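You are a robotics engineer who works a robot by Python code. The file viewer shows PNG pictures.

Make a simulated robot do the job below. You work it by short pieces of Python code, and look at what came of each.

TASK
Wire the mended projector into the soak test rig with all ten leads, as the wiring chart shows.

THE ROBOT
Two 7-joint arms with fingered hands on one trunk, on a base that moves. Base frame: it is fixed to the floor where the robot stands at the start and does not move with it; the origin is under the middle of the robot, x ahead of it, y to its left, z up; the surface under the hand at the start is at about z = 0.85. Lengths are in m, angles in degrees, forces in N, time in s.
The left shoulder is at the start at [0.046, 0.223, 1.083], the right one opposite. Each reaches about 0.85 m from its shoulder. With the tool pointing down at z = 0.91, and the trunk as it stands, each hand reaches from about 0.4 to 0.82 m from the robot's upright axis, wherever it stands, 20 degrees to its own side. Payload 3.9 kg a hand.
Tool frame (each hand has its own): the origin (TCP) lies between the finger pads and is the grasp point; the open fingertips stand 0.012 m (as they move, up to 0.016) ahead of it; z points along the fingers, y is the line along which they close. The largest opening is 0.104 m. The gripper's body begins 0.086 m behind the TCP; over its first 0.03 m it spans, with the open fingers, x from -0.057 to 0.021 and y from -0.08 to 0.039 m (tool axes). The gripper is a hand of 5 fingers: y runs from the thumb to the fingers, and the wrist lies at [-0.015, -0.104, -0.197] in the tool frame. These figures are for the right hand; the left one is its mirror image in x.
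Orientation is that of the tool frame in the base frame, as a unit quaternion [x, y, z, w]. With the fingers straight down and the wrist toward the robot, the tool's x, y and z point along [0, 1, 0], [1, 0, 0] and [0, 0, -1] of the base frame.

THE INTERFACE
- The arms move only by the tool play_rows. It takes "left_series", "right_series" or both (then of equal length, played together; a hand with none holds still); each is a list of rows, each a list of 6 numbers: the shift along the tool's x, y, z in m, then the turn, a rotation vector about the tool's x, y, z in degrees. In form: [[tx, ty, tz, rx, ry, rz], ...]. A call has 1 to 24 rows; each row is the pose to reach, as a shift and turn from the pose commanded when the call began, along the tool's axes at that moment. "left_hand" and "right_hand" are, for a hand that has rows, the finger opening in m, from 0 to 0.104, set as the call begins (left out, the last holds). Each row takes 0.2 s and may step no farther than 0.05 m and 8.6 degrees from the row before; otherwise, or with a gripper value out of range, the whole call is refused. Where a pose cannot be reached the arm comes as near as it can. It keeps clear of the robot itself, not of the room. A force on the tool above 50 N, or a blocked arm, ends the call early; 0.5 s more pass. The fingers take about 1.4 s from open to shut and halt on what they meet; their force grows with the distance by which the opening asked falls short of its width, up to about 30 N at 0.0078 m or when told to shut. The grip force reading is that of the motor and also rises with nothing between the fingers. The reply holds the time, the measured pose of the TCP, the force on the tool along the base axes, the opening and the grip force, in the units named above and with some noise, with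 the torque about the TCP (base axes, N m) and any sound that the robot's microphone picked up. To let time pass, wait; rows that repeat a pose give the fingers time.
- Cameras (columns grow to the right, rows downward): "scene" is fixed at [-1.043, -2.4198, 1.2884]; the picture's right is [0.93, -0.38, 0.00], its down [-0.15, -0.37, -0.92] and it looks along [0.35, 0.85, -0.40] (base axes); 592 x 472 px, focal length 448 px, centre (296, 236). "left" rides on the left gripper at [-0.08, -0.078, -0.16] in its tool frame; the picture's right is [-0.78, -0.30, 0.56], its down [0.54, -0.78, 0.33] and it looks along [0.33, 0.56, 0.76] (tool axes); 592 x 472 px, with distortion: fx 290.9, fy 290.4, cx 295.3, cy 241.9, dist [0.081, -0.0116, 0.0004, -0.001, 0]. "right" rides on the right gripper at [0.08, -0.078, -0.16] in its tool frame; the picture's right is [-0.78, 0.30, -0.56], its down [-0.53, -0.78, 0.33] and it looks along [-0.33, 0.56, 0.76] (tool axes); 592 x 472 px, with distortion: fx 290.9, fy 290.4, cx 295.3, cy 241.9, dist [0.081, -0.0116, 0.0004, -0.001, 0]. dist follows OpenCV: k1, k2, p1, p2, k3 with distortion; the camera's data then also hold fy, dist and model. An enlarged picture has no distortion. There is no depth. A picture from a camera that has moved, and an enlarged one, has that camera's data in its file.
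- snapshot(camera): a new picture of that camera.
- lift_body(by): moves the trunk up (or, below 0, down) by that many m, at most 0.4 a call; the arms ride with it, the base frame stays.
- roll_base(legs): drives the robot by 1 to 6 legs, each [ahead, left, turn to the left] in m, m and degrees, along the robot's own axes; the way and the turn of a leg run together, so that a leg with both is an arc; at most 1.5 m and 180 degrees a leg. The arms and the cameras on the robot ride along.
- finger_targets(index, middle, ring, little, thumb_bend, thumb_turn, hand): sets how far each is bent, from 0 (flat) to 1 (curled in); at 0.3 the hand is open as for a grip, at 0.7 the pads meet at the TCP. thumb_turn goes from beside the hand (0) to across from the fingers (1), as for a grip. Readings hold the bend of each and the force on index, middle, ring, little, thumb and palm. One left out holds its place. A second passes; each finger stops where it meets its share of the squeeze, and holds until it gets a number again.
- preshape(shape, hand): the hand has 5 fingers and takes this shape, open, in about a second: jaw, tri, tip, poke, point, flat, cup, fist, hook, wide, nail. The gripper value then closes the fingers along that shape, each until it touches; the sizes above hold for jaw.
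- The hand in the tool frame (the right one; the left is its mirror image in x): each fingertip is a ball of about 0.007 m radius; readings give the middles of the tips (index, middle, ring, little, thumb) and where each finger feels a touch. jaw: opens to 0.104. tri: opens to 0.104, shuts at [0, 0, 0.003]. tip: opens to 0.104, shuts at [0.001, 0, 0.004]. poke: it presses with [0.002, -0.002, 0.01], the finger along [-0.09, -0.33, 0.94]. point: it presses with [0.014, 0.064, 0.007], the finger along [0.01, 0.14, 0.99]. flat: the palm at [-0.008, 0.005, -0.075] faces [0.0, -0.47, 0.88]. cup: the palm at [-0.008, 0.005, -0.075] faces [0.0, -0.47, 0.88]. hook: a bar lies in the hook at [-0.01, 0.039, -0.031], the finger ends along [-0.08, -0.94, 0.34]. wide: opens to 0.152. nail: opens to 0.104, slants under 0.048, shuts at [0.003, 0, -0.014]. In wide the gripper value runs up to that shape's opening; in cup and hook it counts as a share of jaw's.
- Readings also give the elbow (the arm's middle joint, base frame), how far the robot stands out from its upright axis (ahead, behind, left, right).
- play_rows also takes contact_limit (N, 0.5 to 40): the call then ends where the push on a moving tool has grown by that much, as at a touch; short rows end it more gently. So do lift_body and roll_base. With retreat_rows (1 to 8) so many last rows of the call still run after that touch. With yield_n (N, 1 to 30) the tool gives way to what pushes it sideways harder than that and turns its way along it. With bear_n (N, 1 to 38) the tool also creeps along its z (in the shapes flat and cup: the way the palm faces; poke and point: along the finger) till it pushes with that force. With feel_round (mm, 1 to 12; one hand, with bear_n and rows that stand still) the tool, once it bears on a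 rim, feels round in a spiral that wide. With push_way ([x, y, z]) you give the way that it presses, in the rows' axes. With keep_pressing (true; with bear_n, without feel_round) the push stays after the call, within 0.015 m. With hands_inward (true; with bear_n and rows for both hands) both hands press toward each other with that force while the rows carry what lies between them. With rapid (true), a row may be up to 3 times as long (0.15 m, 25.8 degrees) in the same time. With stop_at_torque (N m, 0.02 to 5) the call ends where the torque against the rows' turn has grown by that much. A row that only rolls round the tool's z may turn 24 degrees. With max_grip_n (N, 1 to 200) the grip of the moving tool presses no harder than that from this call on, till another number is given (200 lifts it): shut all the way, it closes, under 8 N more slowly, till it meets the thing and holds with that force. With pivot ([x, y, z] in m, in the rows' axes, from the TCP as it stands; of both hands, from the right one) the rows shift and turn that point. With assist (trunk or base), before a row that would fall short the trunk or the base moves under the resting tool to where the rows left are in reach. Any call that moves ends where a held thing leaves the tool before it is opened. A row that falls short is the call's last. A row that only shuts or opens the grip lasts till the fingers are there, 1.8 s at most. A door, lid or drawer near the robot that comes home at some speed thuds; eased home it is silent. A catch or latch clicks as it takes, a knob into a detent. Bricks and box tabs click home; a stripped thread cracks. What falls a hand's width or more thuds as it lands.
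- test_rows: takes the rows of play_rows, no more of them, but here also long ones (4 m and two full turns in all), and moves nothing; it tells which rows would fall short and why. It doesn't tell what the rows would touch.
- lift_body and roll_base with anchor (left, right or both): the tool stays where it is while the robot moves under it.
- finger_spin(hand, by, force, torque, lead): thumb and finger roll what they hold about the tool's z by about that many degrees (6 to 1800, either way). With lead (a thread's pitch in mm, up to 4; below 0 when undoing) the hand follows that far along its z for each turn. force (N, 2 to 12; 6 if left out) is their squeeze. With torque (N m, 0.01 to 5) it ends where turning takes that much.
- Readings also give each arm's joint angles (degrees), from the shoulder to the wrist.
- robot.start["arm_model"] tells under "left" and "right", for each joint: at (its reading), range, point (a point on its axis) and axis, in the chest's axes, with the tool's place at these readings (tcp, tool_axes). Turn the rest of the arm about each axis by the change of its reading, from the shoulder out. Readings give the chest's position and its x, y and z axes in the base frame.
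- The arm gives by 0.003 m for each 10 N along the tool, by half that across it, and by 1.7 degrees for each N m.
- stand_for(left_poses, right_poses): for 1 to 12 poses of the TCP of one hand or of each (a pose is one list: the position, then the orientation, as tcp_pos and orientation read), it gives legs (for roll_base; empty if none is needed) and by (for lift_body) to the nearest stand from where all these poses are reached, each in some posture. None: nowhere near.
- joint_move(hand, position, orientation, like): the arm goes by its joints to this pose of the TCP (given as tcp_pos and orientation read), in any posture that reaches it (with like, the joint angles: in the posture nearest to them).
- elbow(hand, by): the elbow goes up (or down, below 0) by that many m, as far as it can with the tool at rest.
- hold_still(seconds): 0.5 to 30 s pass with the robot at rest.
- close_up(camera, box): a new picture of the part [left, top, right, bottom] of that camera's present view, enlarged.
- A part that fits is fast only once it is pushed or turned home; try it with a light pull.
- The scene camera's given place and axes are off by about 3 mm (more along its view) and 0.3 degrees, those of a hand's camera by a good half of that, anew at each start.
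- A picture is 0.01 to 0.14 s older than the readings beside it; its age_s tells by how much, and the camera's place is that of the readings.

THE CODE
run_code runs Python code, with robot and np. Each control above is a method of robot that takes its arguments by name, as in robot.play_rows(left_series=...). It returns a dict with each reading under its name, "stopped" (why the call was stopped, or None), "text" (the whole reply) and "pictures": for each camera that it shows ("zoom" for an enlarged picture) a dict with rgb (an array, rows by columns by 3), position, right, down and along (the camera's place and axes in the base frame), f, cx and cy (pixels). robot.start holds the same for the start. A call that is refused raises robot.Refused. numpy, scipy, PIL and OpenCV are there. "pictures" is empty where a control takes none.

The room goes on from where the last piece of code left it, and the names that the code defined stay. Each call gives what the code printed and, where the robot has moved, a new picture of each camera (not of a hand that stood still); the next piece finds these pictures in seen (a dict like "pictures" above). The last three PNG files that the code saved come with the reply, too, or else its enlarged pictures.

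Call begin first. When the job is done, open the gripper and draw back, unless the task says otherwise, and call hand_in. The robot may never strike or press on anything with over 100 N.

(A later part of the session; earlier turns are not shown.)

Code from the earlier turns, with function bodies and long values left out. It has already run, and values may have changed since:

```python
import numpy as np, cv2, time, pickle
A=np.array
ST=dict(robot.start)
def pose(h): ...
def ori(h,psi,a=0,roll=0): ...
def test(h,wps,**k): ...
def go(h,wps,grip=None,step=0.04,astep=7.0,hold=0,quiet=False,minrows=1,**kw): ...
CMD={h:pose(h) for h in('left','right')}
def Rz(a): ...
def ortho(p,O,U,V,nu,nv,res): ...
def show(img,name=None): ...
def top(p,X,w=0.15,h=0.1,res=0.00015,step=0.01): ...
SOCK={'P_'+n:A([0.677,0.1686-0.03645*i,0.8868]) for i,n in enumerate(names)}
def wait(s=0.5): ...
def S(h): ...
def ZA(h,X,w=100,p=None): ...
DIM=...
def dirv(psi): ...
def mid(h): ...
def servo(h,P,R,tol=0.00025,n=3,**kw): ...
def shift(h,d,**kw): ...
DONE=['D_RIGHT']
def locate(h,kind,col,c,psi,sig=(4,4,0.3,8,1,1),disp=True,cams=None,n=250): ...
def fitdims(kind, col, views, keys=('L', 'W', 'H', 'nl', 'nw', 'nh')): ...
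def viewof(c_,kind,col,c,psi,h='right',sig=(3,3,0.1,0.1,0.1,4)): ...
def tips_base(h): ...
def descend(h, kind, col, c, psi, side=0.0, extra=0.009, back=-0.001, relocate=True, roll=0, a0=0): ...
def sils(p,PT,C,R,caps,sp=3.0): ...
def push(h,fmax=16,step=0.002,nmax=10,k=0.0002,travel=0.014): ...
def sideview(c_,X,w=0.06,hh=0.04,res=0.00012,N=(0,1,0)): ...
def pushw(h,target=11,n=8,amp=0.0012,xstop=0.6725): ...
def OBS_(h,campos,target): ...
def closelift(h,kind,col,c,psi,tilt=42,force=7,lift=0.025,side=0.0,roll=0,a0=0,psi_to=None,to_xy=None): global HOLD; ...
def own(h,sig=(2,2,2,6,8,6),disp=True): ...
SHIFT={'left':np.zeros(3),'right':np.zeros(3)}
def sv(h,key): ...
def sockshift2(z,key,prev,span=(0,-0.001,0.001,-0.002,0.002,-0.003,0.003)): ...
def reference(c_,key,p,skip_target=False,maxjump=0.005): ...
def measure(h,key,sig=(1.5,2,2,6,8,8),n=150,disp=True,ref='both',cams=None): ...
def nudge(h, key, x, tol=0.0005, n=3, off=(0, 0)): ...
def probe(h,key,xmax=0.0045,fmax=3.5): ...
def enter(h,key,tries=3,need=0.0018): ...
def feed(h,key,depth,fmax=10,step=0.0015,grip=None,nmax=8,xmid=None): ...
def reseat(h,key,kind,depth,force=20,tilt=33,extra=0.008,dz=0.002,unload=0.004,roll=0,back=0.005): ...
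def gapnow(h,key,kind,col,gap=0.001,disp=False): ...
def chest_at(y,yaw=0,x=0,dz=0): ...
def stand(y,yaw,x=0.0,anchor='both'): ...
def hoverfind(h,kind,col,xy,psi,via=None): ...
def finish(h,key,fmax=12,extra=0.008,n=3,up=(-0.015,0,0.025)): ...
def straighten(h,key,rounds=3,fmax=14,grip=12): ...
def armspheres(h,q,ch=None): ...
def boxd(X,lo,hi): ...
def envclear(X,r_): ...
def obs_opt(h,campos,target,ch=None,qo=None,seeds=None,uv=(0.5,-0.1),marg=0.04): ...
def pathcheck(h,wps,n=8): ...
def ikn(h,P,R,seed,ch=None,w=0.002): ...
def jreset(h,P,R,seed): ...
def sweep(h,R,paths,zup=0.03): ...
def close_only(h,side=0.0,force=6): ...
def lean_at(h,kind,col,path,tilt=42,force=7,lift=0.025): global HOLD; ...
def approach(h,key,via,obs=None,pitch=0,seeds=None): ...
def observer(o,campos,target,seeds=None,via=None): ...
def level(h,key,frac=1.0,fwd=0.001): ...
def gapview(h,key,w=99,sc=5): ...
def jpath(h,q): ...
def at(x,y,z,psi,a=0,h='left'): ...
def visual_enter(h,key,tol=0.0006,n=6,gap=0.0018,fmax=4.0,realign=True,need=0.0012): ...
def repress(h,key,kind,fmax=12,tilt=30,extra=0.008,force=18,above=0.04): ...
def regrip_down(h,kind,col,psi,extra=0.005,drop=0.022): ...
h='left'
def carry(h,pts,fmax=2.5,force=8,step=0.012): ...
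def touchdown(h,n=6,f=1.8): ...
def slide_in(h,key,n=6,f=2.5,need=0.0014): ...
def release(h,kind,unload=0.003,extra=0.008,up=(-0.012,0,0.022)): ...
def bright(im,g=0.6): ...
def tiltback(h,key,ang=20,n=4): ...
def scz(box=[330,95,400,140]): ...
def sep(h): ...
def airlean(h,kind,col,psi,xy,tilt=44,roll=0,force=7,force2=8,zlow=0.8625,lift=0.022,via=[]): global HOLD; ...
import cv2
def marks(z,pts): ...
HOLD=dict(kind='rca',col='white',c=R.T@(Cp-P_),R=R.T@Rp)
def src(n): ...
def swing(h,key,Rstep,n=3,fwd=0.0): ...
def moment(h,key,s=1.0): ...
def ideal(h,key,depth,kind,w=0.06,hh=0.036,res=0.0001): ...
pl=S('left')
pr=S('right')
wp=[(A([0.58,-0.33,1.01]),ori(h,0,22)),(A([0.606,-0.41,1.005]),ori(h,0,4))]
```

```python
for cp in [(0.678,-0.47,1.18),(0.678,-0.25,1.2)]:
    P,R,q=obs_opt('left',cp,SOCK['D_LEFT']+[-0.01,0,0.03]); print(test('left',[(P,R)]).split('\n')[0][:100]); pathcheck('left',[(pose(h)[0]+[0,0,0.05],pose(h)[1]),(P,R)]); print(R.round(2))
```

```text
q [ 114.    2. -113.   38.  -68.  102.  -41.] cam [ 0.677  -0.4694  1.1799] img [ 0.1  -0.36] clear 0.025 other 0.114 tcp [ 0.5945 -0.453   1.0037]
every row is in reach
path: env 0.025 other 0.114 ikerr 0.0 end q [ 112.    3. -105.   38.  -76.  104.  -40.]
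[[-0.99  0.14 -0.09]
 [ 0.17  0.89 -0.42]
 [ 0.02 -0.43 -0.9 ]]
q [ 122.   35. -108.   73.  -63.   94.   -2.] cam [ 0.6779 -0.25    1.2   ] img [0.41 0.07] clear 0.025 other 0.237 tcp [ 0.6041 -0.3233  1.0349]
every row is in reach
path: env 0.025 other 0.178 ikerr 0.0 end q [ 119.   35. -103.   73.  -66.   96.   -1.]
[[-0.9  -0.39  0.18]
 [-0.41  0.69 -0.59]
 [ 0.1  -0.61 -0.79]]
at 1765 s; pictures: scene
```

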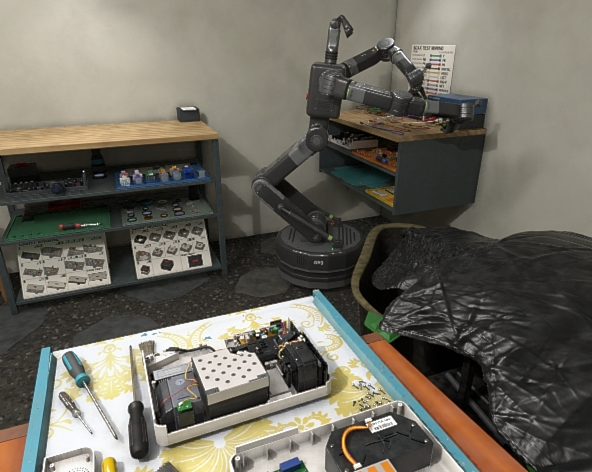

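```python
P,R,q=obs_opt('left',(0.678,-0.47,1.18),SOCK['D_LEFT']+[-0.01,0,0.03])
go(h,[(pose(h)[0]+[0,0,0.03],pose(h)[1]),(P,R)],step=0.03,astep=6,hold=1); wait()
def gapsheet(h,keys,sc=3,cols=3):
    p=S(h); ims=[]
    for k in keys:
        s=SOCK[k]; z=ZA(h,s+[-0.005,0,0],99,p); d=np.linalg.norm(s-p['position'])
        v=(s-p['position'])/d; ex=A([1.,0,0]); ex=ex-v*(ex@v); ex/=np.linalg.norm(ex); ey=np.cross(v,ex)
        im=ortho(z,s+[-0.008,0,0]-SHIFT[h],ex,ey,400,300,0.0001); im=bright(im) if False else im
        im=cv2.putText(np.ascontiguousarray(im),k,(5,18),cv2.FONT_HERSHEY_SIMPLEX,0.55,(0,255,255),1); ims.append(im)
    while len(ims)%cols: ims.append(ims[0]*0)
    print('cam',p['position'])
    show(np.vstack([np.hstack(ims[i:i+cols]) for i in range(0,len(ims),cols)]))
import cv2
gapsheet(h,['D_VIDEO','D_LEFT','D_RIGHT','M_NET','M_SOUND','M_SERVICE'])
```

```text
q [ 114.    2. -113.   38.  -68.  102.  -41.] cam [ 0.677  -0.4694  1.1799] img [ 0.1  -0.36] clear 0.025 other 0.114 tcp [ 0.5945 -0.453   1.0037]
left P=[ 0.5938 -0.4532  1.0041] F=[0.0, 0.2, 0.1] gap=0.017 gf=0.0 q=[113.0, 3.1, -107.4, 38.7, -73.0, 103.7, -39.9]
cam [ 0.6767 -0.4676  1.1764]
at 1768 s; pictures: scene, left, v0283.png
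```

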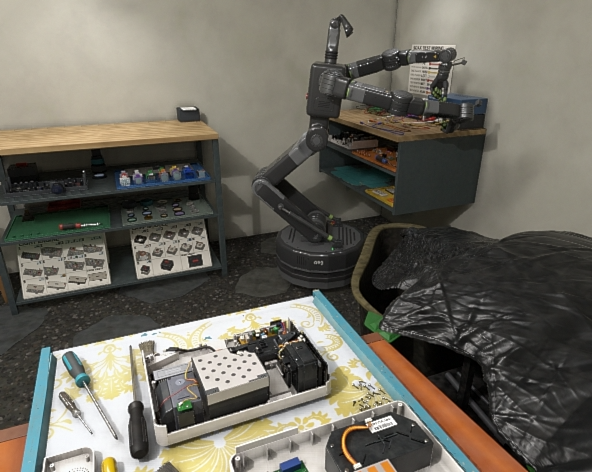

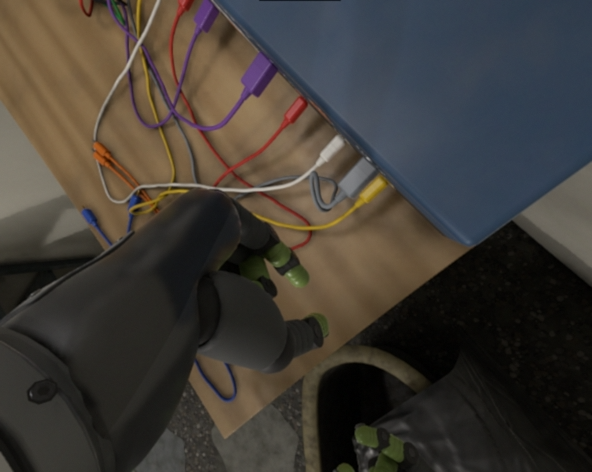

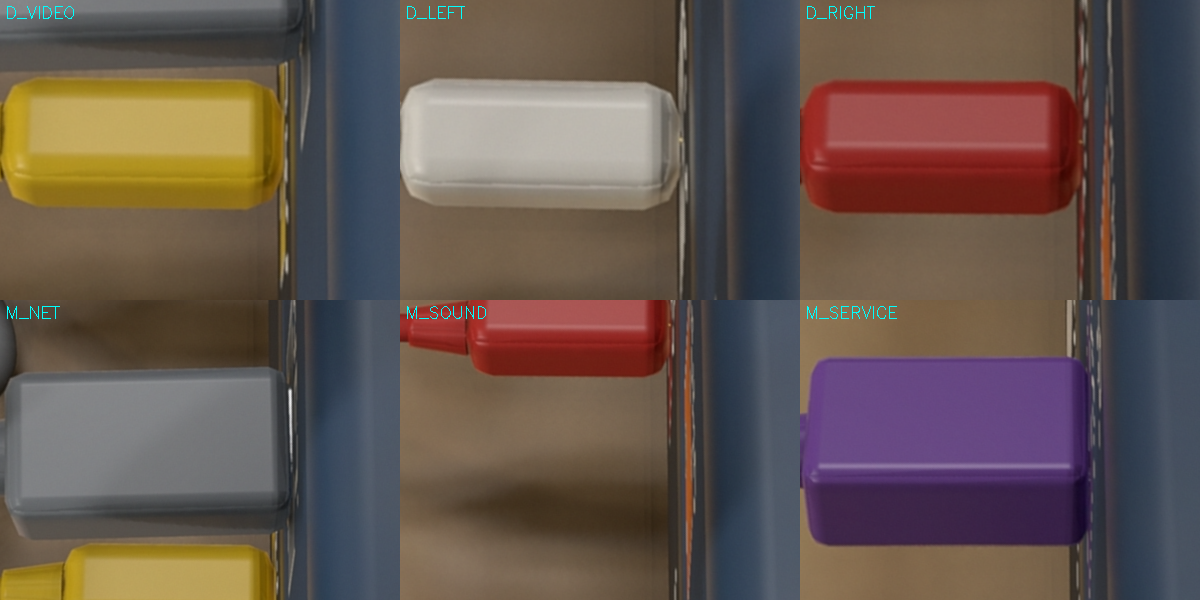

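```python
wp=[at(0.55,-0.30,1.02,0,15),at(0.47,-0.12,1.0,30,5)]
print(test(h,wp).split('\n')[0]); pathcheck(h,wp)
go(h,wp,step=0.035,astep=6)
stand(-0.235,-8)
wait(); pl=S('left'); show(pl['rgb']); print(ST['left_joint angles'],ST['right_joint angles'])
```

```text
every row is in reach
path: env 0.032 other 0.126 ikerr 0.0 end q [ 137.   47. -128.  109.  -59.  114.   19.]
left P=[ 0.4657 -0.12    1.0018] F=[-0.7, -0.3, -0.1] gap=0.017 gf=0.0 q=[141.4, 44.4, -133.6, 109.3, -56.6, 110.8, 17.7]
base None [0.0008, -0.2363, -8.6] [0.604, 0.403, 0.389, 0.552]
elbows [0.35, 0.0294, 1.2756] [0.1546, -0.7415, 1.029]
[129.2, 19.1, -122.1, 89.4, -58.1, 110.8, 6.2] [70.4, 54.7, -67.0, 62.0, -39.7, 77.1, -120.9]
at 1776 s; pictures: scene, left, v0284.png
```

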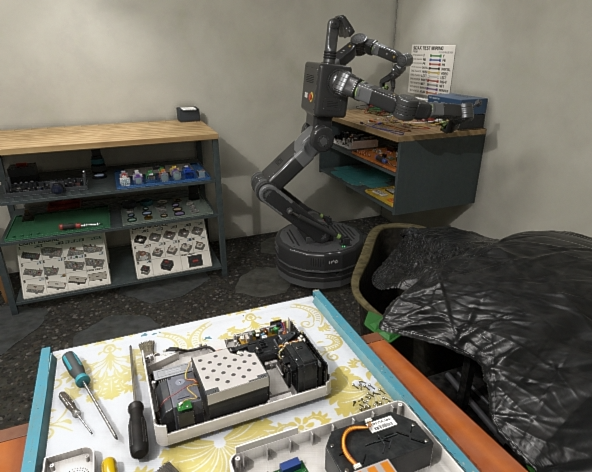

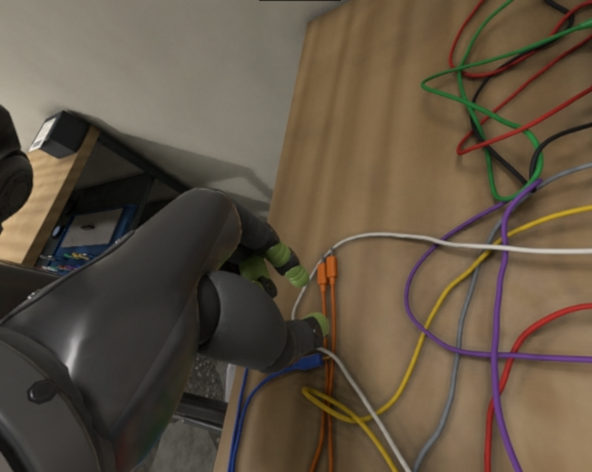

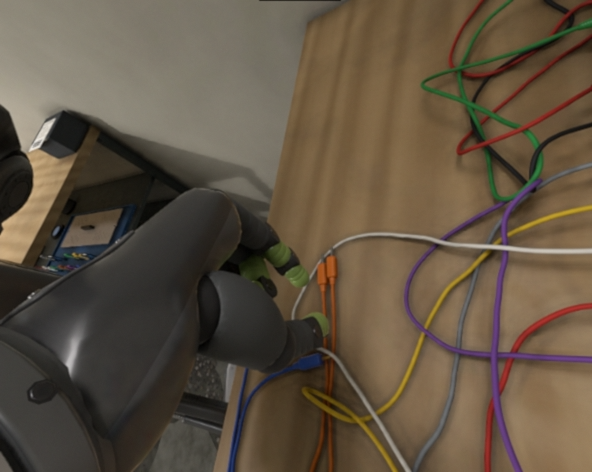

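```python
wp=[at(0.40,-0.19,0.96,40,5)]
print(test(h,wp).split('\n')[0]); pathcheck(h,wp)
go(h,wp,step=0.03,astep=6,hold=1); wait()
pl=S('left')
show(top(pl,[0.42,-0.10,0.855],0.30,0.26,0.0003,0.02))
z=ZA('left',[0.39,-0.07,0.855],200,pl); show(z['rgb'])
pr=S('right'); z=ZA('right',[0.41,-0.15,0.86],130,pr); show(z['rgb'])
```

```text
every row is in reach
path: env 0.064 other 0.281 ikerr 0.0 end q [ 126.   11. -120.   93.  -47.  103.   27.]
left P=[ 0.3978 -0.1895  0.9608] F=[-0.2, 0.4, 0.3] gap=0.017 gf=0.1 q=[125.4, 11.4, -119.4, 93.9, -47.3, 103.1, 27.9]
at 1778 s; pictures: scene, left, v0285.png, v0286.png, v0287.png
```

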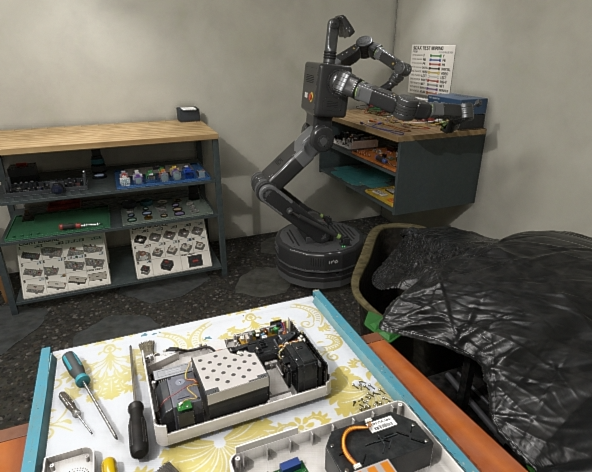

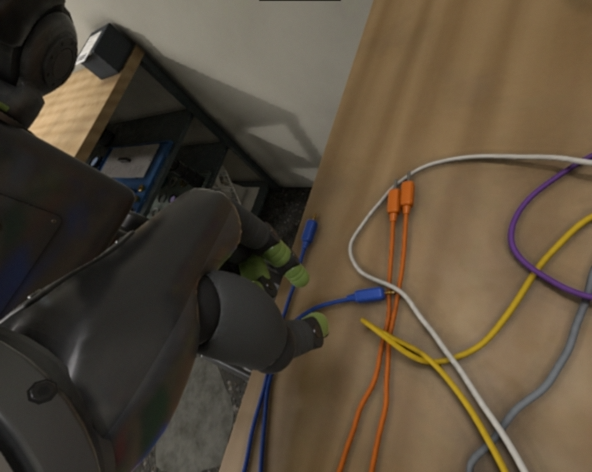

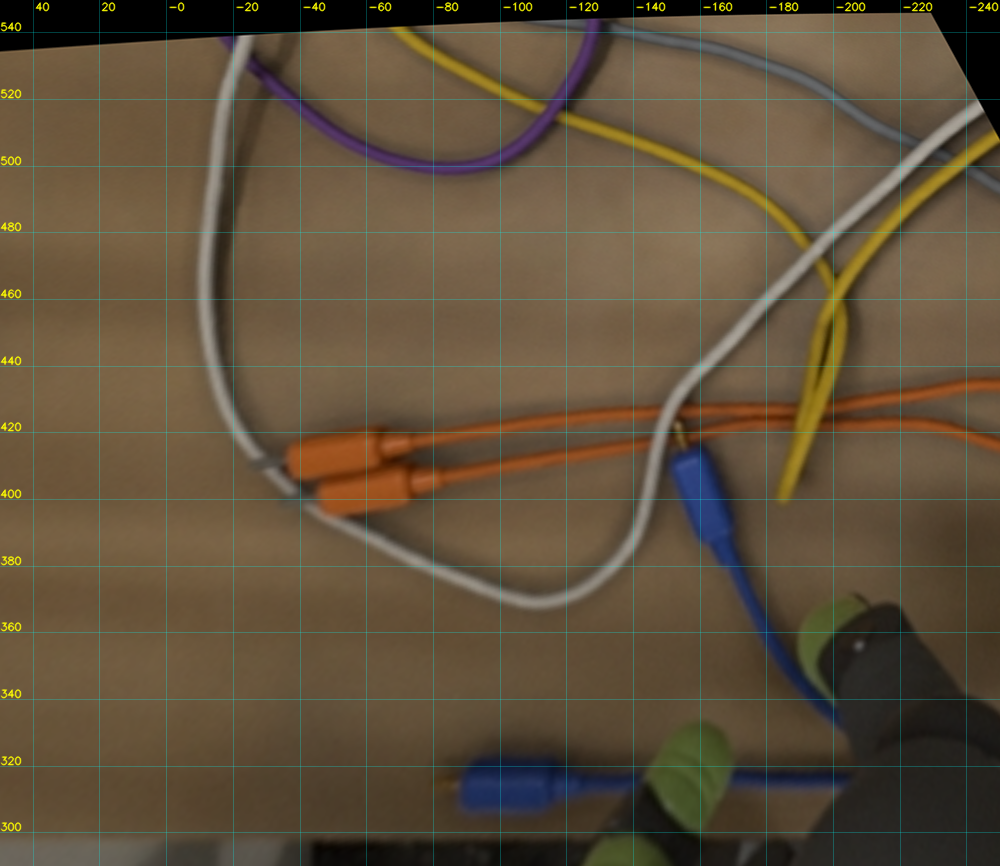

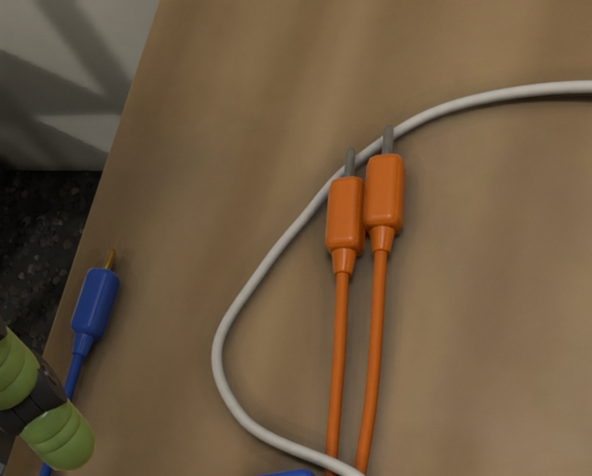

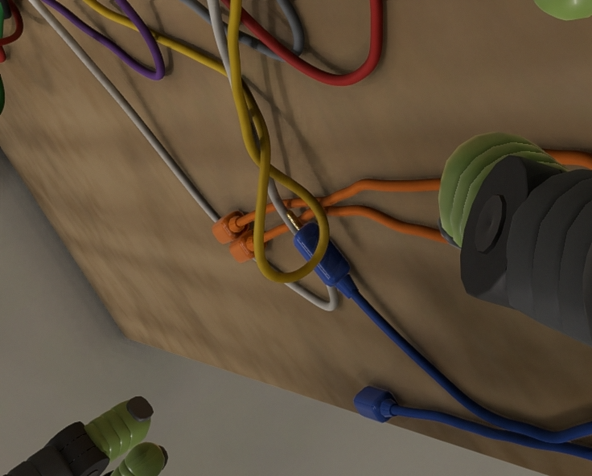

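```python
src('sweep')
CA,pA=locate(h,'jack','orange',(0.4135,-0.0505),100,sig=(1.5,1.5,0.3,4,1,1),n=150)
CB,pB=locate(h,'jack','orange',(0.402,-0.0595),100,sig=(1.5,1.5,0.3,4,1,1),n=150)
```

```text
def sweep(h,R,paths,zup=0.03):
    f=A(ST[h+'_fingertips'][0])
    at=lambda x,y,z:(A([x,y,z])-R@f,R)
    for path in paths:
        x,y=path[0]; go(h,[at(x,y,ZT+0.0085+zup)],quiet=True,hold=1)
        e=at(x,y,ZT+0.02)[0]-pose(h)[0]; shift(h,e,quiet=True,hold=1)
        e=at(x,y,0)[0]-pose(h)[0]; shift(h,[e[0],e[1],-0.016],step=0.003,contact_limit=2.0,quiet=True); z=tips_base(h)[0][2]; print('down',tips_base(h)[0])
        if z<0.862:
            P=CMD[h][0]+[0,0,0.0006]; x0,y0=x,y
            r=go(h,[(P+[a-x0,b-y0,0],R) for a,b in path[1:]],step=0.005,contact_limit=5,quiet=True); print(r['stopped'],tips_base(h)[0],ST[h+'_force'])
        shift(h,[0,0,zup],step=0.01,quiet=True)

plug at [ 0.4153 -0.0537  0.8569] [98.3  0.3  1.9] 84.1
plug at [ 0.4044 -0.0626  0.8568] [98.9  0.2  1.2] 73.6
at 1778 s; pictures: v0288.png, v0289.png
```

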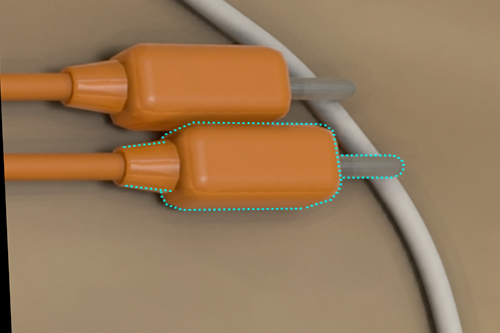

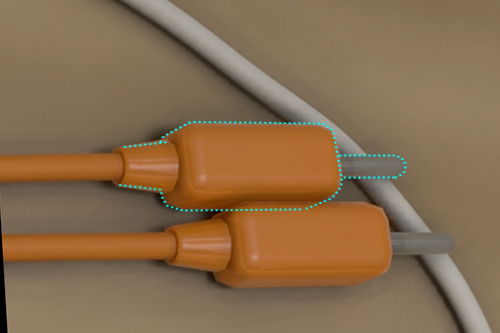

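```python
R=ori(h,80,0,-18)
go(h,[(A([0.405,-0.10,0.95]),ori(h,60,0,-8))],grip=0.035,hold=2,quiet=True)
f=A(ST[h+'_fingertips'][0]); wp=[(A([0.399,-0.0265,0.92])-R@f,R),(A([0.399,-0.0265,0.885])-R@f,R)]
t=test(h,wp).split('\n')[0]; print(t); assert 'every' in t
go(h,wp,step=0.02,astep=5,hold=1); wait(); print(tips_base(h))
CA,pA=locate(h,'jack','orange',CA,pA,sig=(2,2,0.3,3,1,1),n=150)
CB,pB=locate(h,'jack','orange',CB,pB,sig=(2,2,0.3,3,1,1),n=150)
```

```text
every row is in reach
left P=[ 0.4202 -0.0293  0.8967] F=[0.1, 0.4, 0.0] gap=0.031 gf=0.1 q=[123.9, 51.8, -124.4, 111.8, -63.2, 85.7, 48.2]
(array([ 0.3991, -0.0256,  0.8845]), array([ 0.4456, -0.0339,  0.9011]))
plug at [ 0.4148 -0.0535  0.8568] [98.  -0.2  1.4] 61.5
plug at [ 0.4045 -0.062   0.857 ] [99.9 -0.4  0.7] 31.1
at 1782 s; pictures: scene, left, v0290.png, v0291.png
```

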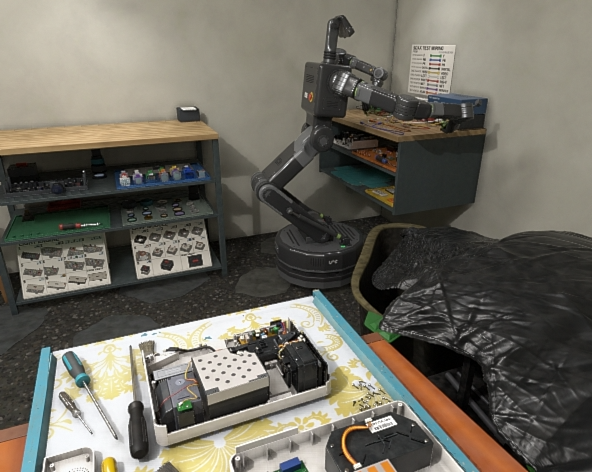

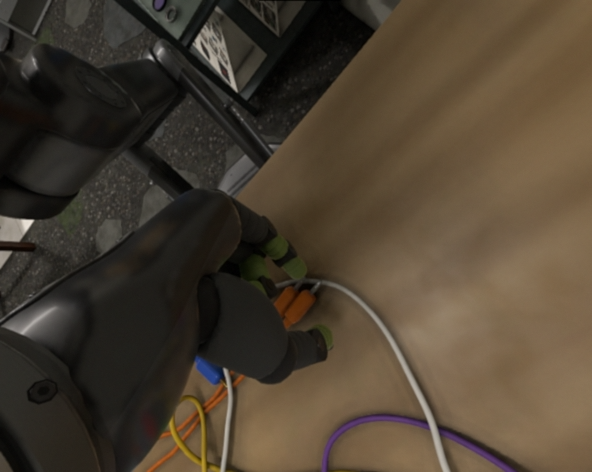

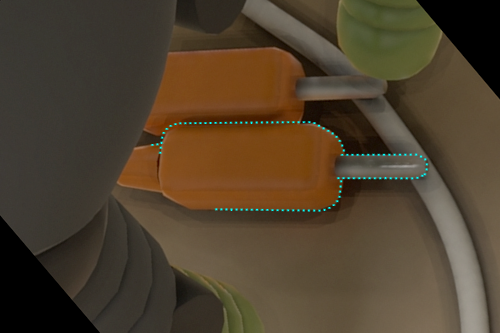

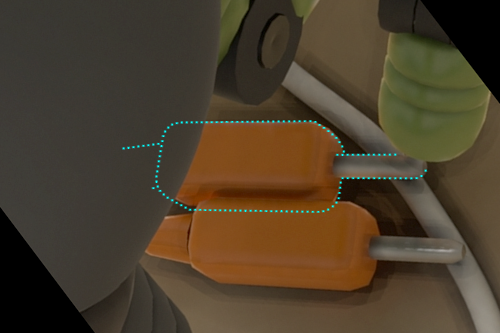

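```python
sweep(h,R,[[(0.399,-0.0265),(0.403,-0.030),(0.410,-0.035),(0.422,-0.041),(0.436,-0.048)]],zup=0.025)
wait(); pl=S('left'); show(ZA('left',[0.42,-0.05,0.855],170,pl)['rgb'])
```

```text
down [ 0.3987 -0.0249  0.8581]
None [ 0.4334 -0.0471  0.8607] [-1.3, 0.8, 1.3]
at 1789 s; pictures: scene, left, v0292.png
```

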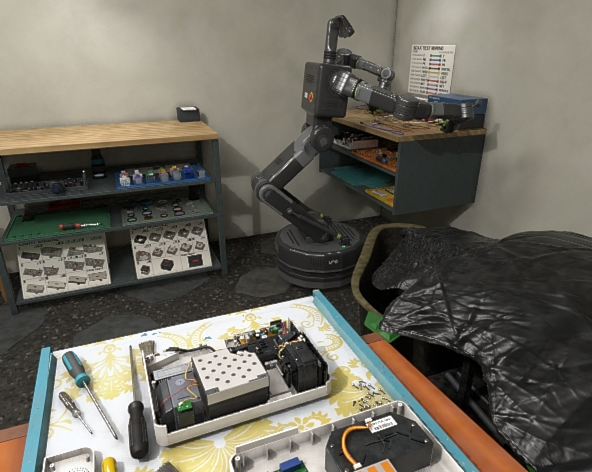

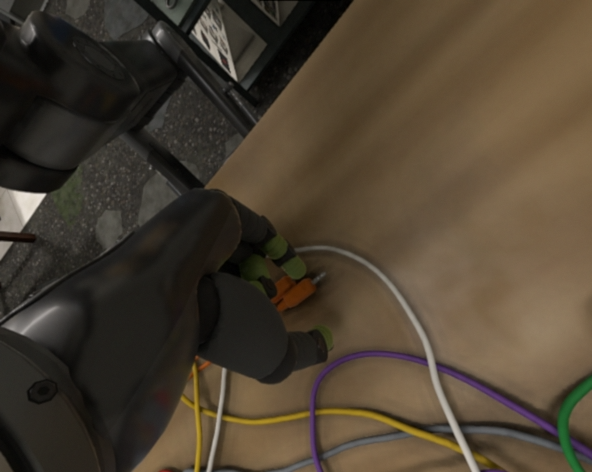

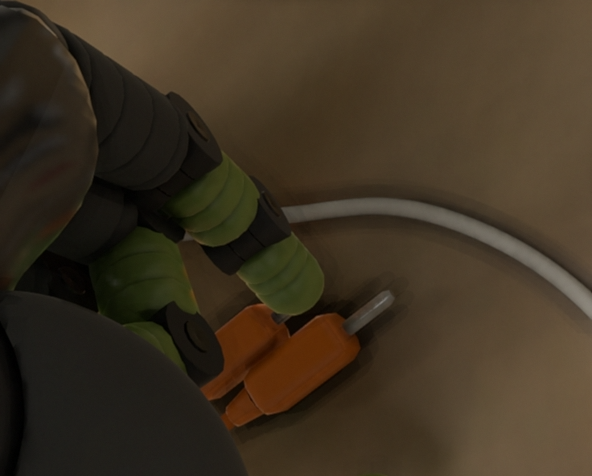

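```python
def look_at(x,y,z=0.95,psi=40,back=0.10):
    wp=[at(x-0.01,y-back,z,psi,5)]; t=test('left',wp).split('\n')[0]; assert 'every' in t,t
    go('left',[(CMD['left'][0]*[1,1,0]+[0,0,max(CMD['left'][0][2],z-0.02)],CMD['left'][1])]+wp,step=0.03,astep=6,hold=1,quiet=True); wait()
    return S('left')
pl=look_at(0.42,-0.07)
z=ZA('left',[0.43,-0.07,0.855],200,pl); show(top(z,[0.425,-0.075,0.857],0.14,0.12,0.00015,0.01))
```

```text
at 1792 s; pictures: scene, left, v0293.png
```

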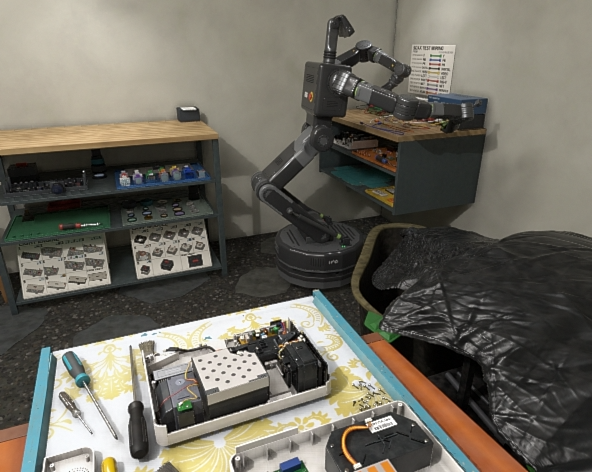

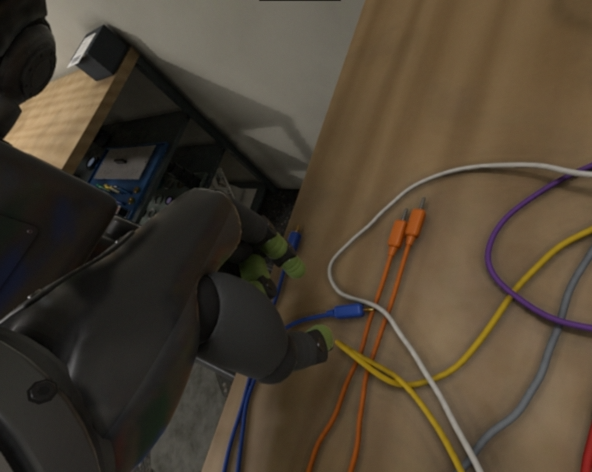

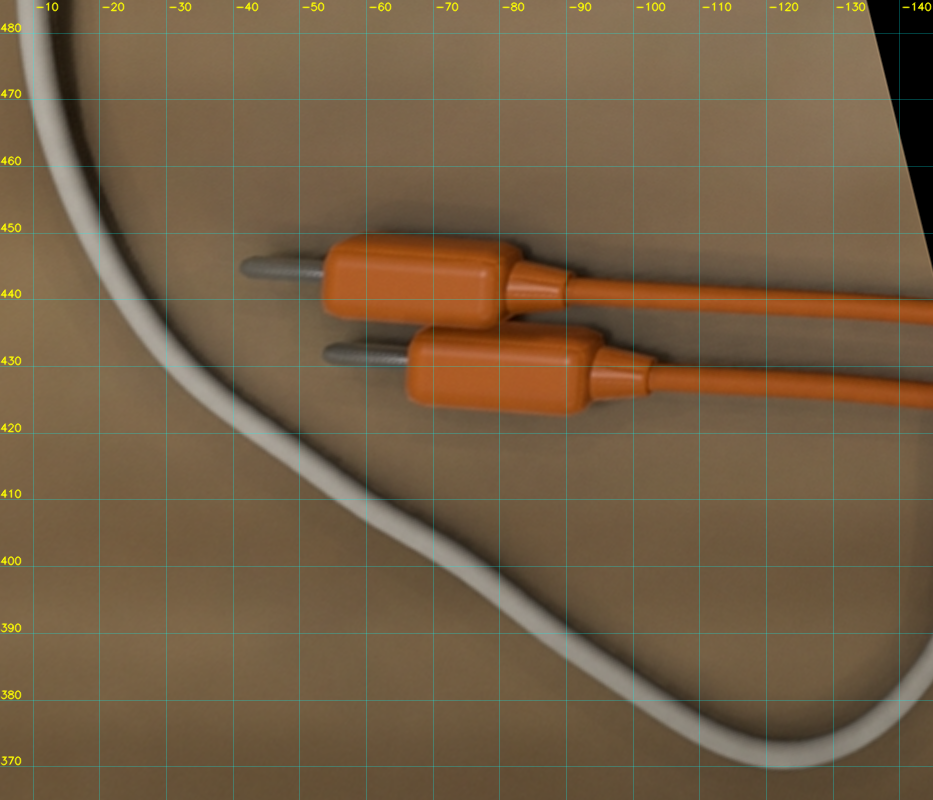

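```python
R=ori(h,80,0,-18); f=A(ST[h+'_fingertips'][0])
go(h,[(A([0.431,-0.0445,0.92])-R@f,R),(A([0.431,-0.0445,0.885])-R@f,R)],step=0.02,astep=5,hold=1,quiet=True); wait()
CA,pA=locate(h,'jack','orange',(0.443,-0.068),87,sig=(2,2,0.3,3,1,1),n=150)
tipA=CA+dirv(pA)*0.0275; print(tipA)
x,y=tipA[0]-0.0125,tipA[1]-0.003
sweep(h,R,[[(x,y),(x+0.008,y-0.0015),(x+0.02,y-0.004),(x+0.036,y-0.009)]],zup=0.025)
pl=look_at(0.43,-0.07)
z=ZA('left',[0.44,-0.07,0.855],200,pl); show(top(z,[0.445,-0.075,0.857],0.14,0.12,0.00015,0.01))
```

```text
plug at [ 0.4423 -0.0667  0.8567] [85.7  0.1  1.1] 90.3
[ 0.4444 -0.0393  0.8567]
down [ 0.4319 -0.0427  0.8598]
None [ 0.4693 -0.0515  0.8584] [0.1, 0.1, 0.0]
at 1806 s; pictures: scene, left, v0294.png, v0295.png
```

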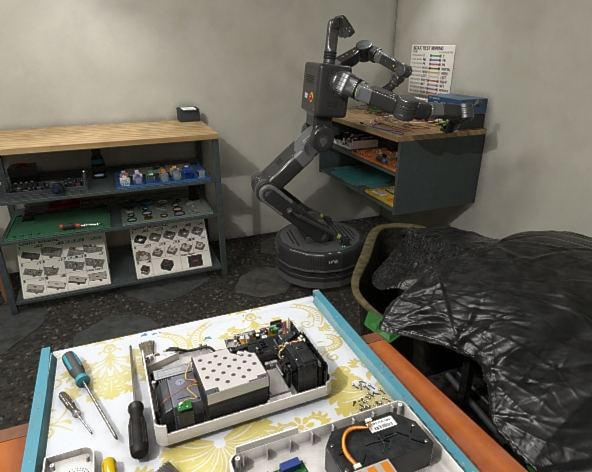

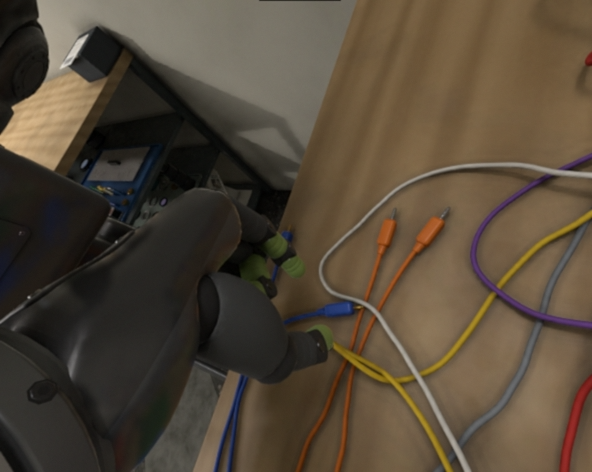

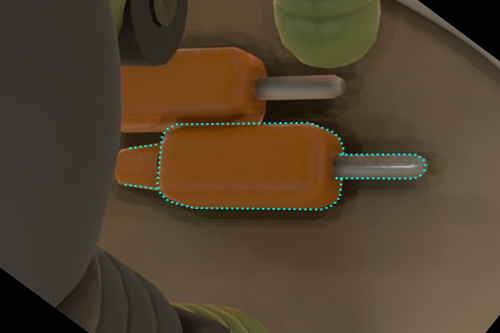

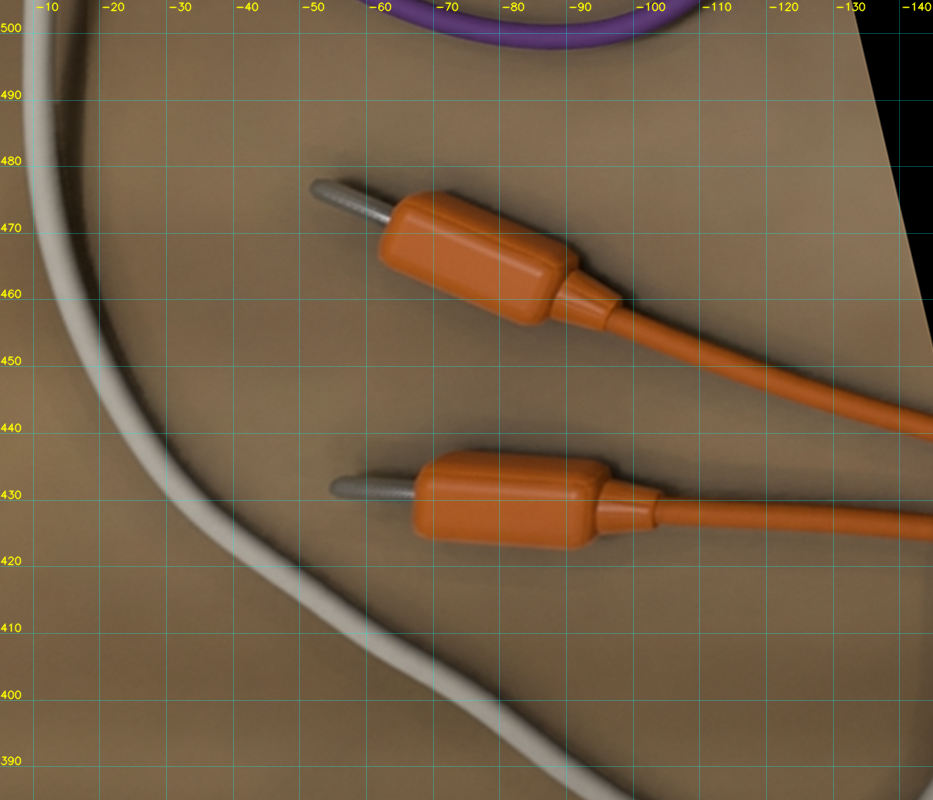

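```python
v1=viewof('left','jack','orange',(0.466,-0.076),66,h='left')
c,psi=hoverfind(h,'jack','orange',(0.466,-0.076),66)
v2=viewof('left','jack','orange',c,psi,h='left')
fitdims('jack','orange',[v1,v2],keys=('L','W','H','nl','nw'))
DIM['jack']['nh']=DIM['jack']['nw']; print(DIM['jack'])
```

```text
[ 0.4665 -0.077   0.8569] [66.5  0.   0. ] 87.55336368364486
left P=[ 0.4638 -0.0791  0.8925] F=[-0.6, 0.3, 0.3] gap=0.0195 gf=0.2 q=[115.7, 29.3, -125.5, 84.2, -51.2, 100.5, 27.3]
plug at [ 0.4667 -0.074   0.8565] [66.4  0.7  4.6] 72.0
[ 0.4667 -0.0739  0.857 ] [66.1  0.   0. ] 64.88448632680623
jack {'L': np.float64(27.23), 'W': np.float64(11.43), 'H': np.float64(11.46), 'nl': np.float64(13.54), 'nw': np.float64(2.59)} [ 0.04  0.11 -0.81  0.16  0.19 -0.56] 210.49239358389949
{'L': np.float64(0.027226894793933972), 'W': np.float64(0.011426683583061762), 'H': np.float64(0.011457677451374578), 'nl': np.float64(0.013542817073044156), 'nw': np.float64(0.002590519216810991), 'nh': np.float64(0.002590519216810991), 'r': 0.003, 'tl': 0.0018, 'ts': 0.0009}
at 1808 s; pictures: scene, left, v0296.png, v0297.png
```

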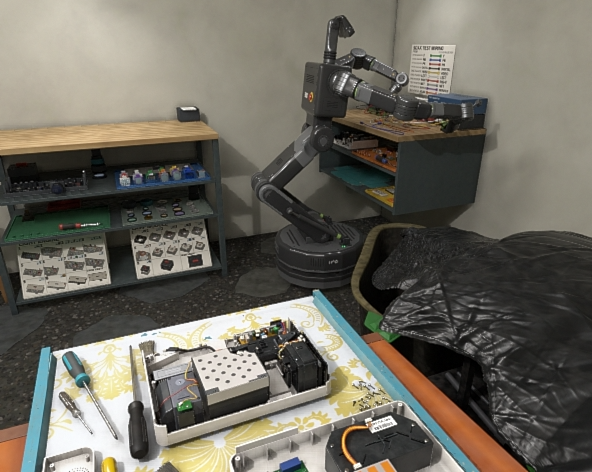

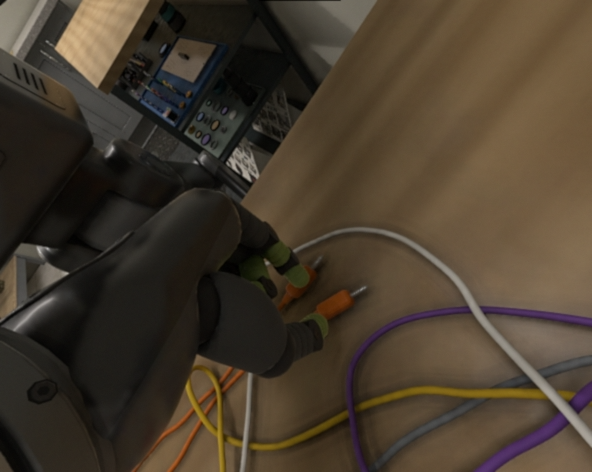

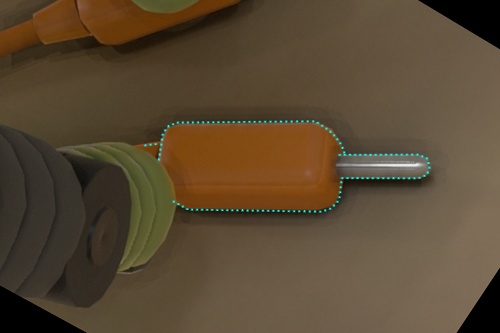

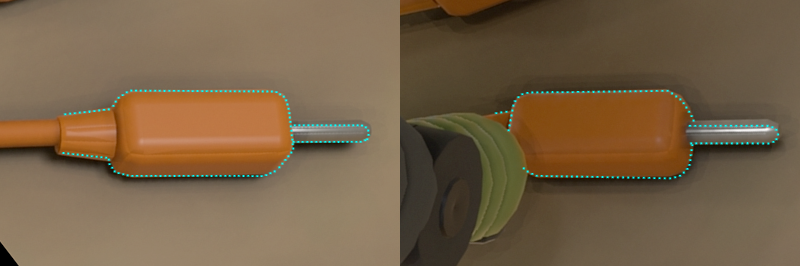

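```python
DIM['jack']=dict(L=0.0272,W=0.0118,H=0.0118,nl=0.0137,nw=0.0034,nh=0.0034)
c,psi,ok=descend(h,'jack','orange',c,psi,back=0.003,roll=2,extra=0.008); print(ok)
if ok:
    touchdown(h); close_only(h,force=7); print('sep',sep(h))
    wait(); pl=S('left'); show(ZA('left',sum(tips_base(h))/2,150,pl)['rgb'])
```

```text
plug at [ 0.466  -0.0742  0.8569] [66.8 -0.1  0.4] 67.7
down: index z 0.8599 thumb z 0.8595 None xy err [-0.6227 -1.7602]
True
touchdown (array([ 0.45  , -0.0692,  0.8592]), array([ 0.481 , -0.0819,  0.8588])) [0.4, 0.4, 2.7] [0.0, 0.0, 0.0, 0.0, 2.1, 0.0]
tips tool [-0.0011  0.0108  0.0038] [ 0.0006 -0.0118  0.0032] base [ 0.4539 -0.0711  0.8597] [ 0.474  -0.0817  0.8594]
touch [[-0.0011, 0.0063, 0.0033], None, None, None, [-0.0009, -0.0087, 0.0062]] ff [4.2, 0.1, 0.1, 0.0, 6.0, 0.0] gap 0.0068 F [0.4, -0.7, 2.2]
tips tool [-0.0011  0.0108  0.0038] [-0.0003 -0.0112  0.0037] base [ 0.4543 -0.0704  0.8841] [ 0.4742 -0.0799  0.8834]
touch [[-0.0015, 0.0074, 0.0044], None, None, None, [-0.0009, -0.0052, 0.0031]] ff [6.5, 0.0, 0.0, 0.0, 6.5, 0.0] gap 0.0058 F [-0.5, -0.1, -0.9]
sep 22.0
at 1818 s; pictures: scene, left, v0298.png
```

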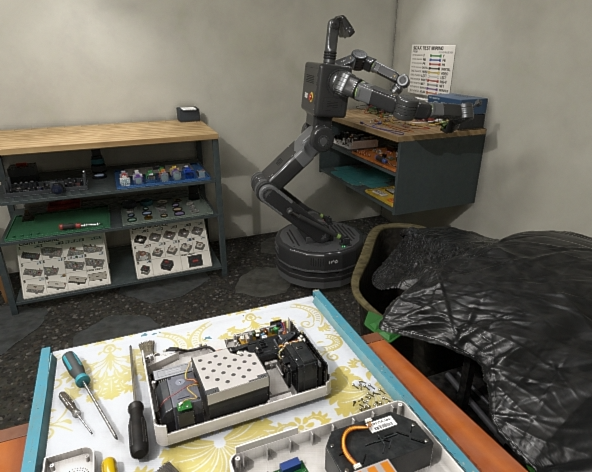

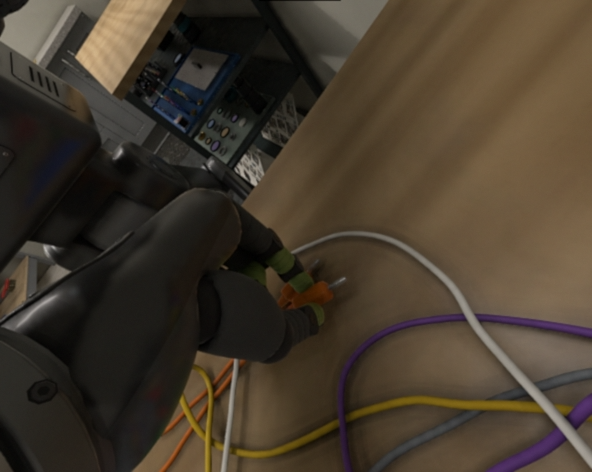

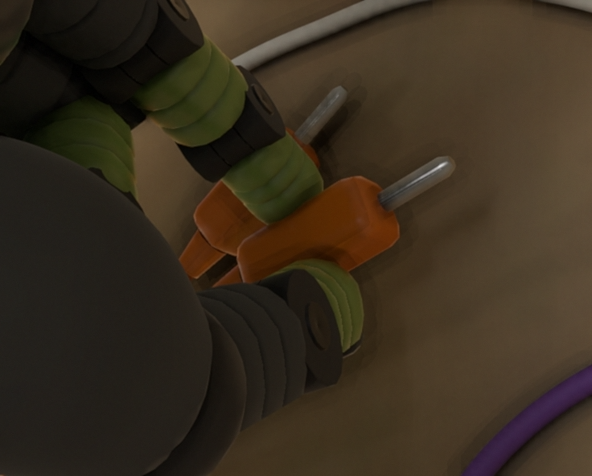

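```python
ok=carry(h,[(0.47,-0.03,0.888,68),(0.472,0.035,0.885,68)],force=7)
if ok:
    airlean(h,'jack','orange',68,(0.472,0.035),tilt=44)
    wait(); own(h); show(S('left')['rgb'])
```

```text
(0.47, -0.03, 0.888, 68) [0.2, 0.2, 0.0] 7.1 0.0064 [116.1, 35.7, -126.1, 84.6, -54.3, 102.4, 24.6]
(0.472, 0.035, 0.885, 68) [-0.4, 0.3, -0.6] 7.3 0.0068 [117.2, 43.4, -128.0, 84.7, -59.6, 104.7, 18.2]
tilted: sep 22.6
pressed False (array([0.4645, 0.0368, 0.8631]), array([0.4791, 0.0292, 0.8636])) sep 16.6
lifted: sep 18.6 [5.9, 0.0, 0.1, 0.0, 6.3, 0.0]
in hand: pinch in plug frame mm [ 0.1 -0.4  0.6] ypr [64.  11.4  9.7] rel tilt 32.4 40.2
at 1831 s; pictures: scene, left, v0299.png, v0300.png
```

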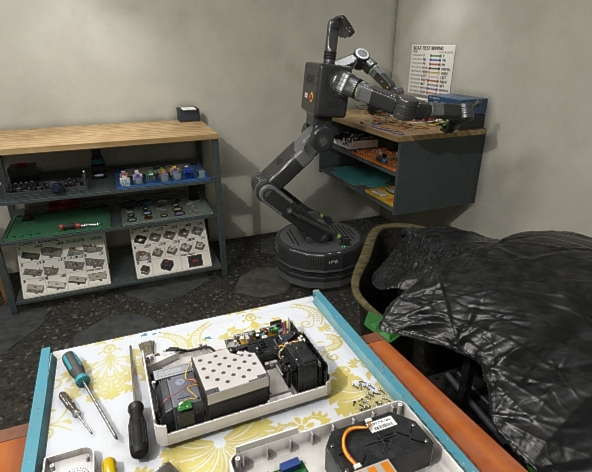

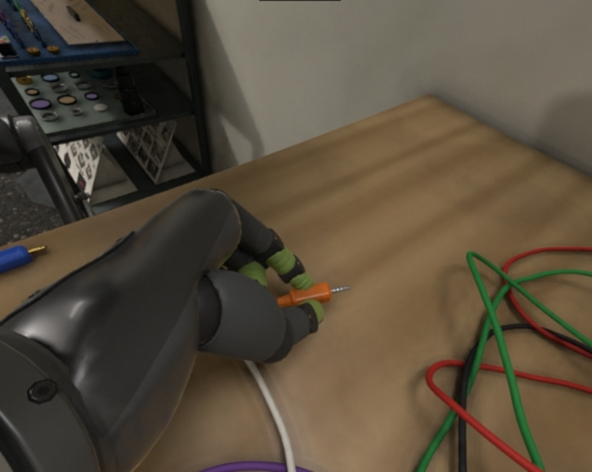

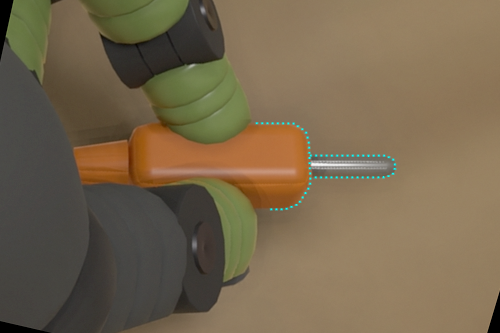

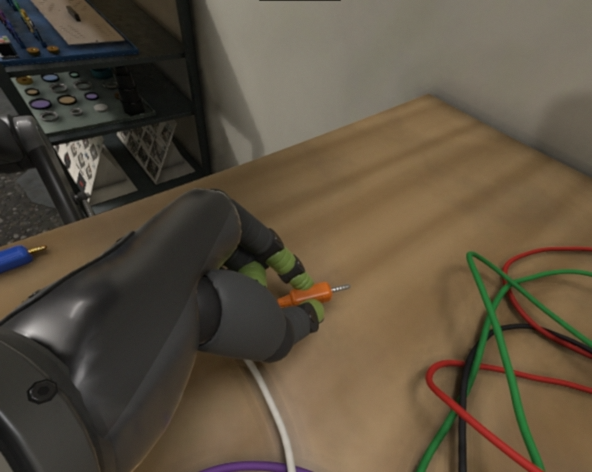

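```python
m=mid(h); X=pose(h)[0]+pose(h)[1]@m
go(h,[at(X[0],X[1],0.872,68,34)],quiet=True,hold=1,astep=4,step=0.008); print(sep(h))
r=shift(h,[0,0,-0.014],step=0.003,contact_limit=2.0,quiet=True); print(bool(r['stopped']),tips_base(h),sep(h))
shift(h,[0,0,0.0005],grip=DIM['jack']['W']+0.007,hold=3,quiet=True); wait()
X=sum(tips_base(h))/2
c,psi=locate(h,'jack','orange',X,64,sig=(3,3,0.3,8,1,1),n=160); print('pinch in plug frame',(Rz(-psi)@(X-c)*1000).round(1),tips_base(h))
```

```text
17.8
True (array([0.4632, 0.0377, 0.8595]), array([0.4792, 0.029 , 0.86  ])) 18.2
plug at [0.4692 0.0335 0.8568] [72.2  0.3  0.2] 76.5
pinch in plug frame [ 0.1 -2.1  2.5] (array([0.4558, 0.0392, 0.859 ]), array([0.4866, 0.0266, 0.8594]))
at 1840 s; pictures: scene, left, v0301.png
```

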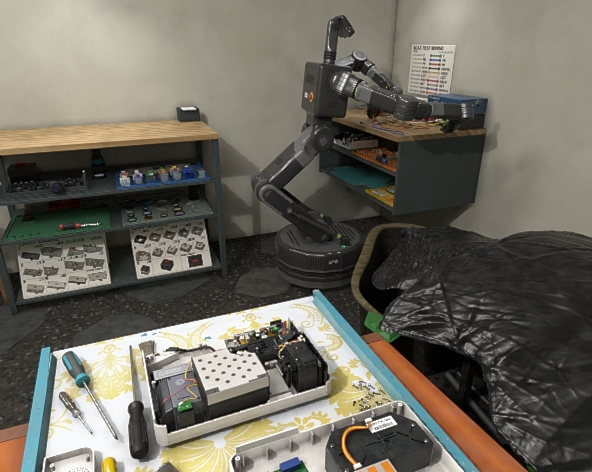

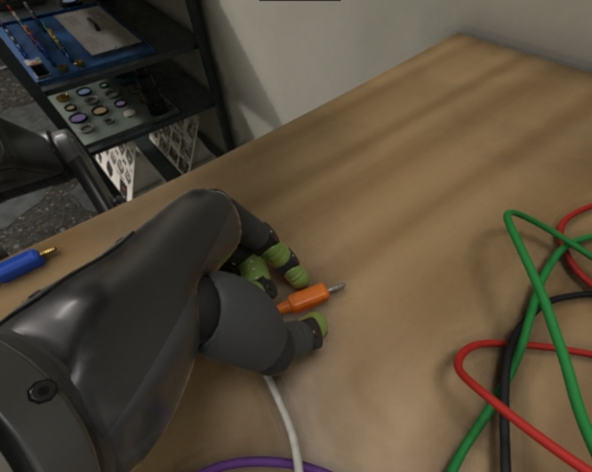

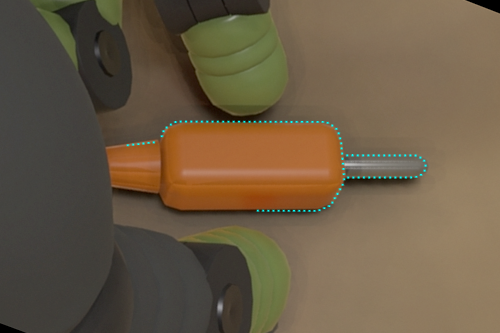

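```python
def tiltpick(h,kind,col,c,psi,tilt=30,back=0.002,roll=2,force=7,lift=0.022):
    global HOLD
    R=ori(h,psi,tilt,roll); X=A([c[0],c[1],0.8625])-dirv(psi)*back; P=X-R@mid(h)
    shift(h,[0,0,max(0,0.862-(sum(tips_base(h))/2)[2])],quiet=True)
    servo(h,P,R,tol=0.0006,n=2,step=0.006,astep=4)
    touchdown(h,n=8)
    shift(h,[0,0,0.0003],grip=0.0,max_grip_n=4,hold=3,quiet=True); print('closed',sep(h),tips_base(h),ST[h+'_force'],ST[h+'_finger forces'])
    P_,R=pose(h); Rp=Rz(psi); Cp=P_+R@mid(h)+Rp@A([back,0,-0.002]); HOLD=dict(kind=kind,col=col,c=R.T@(Cp-P_),R=R.T@Rp)
    shift(h,[0,0,lift],grip=0.0,max_grip_n=force,step=0.008,hold=1,quiet=True); print('lifted: sep',sep(h),ST[h+'_finger forces'])
tiltpick(h,'jack','orange',c,psi,tilt=28)
wait(); own(h)
```

```text
servo err mm [0.96 1.28 0.41] F [0.4, 0.6, -0.1]
touchdown (array([0.4531, 0.035 , 0.8607]), array([0.4855, 0.0249, 0.8611])) [-0.2, 0.2, 2.1] [0.1, 0.0, 0.0, 0.0, 2.7, 0.0]
closed 23.9 (array([0.4582, 0.0335, 0.861 ]), array([0.4811, 0.0269, 0.8603])) [-0.5, 0.6, 3.1] [4.6, 0.1, 0.0, 0.1, 6.6, 0.0]
lifted: sep 22.5 [3.6, 0.0, 0.0, 0.0, 3.6, 0.1]
in hand: pinch in plug frame mm [-3.2  1.   2.4] ypr [70.1  2.9  9. ] rel tilt 25.3 48.9
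at 1849 s; pictures: scene, left, v0302.png
```

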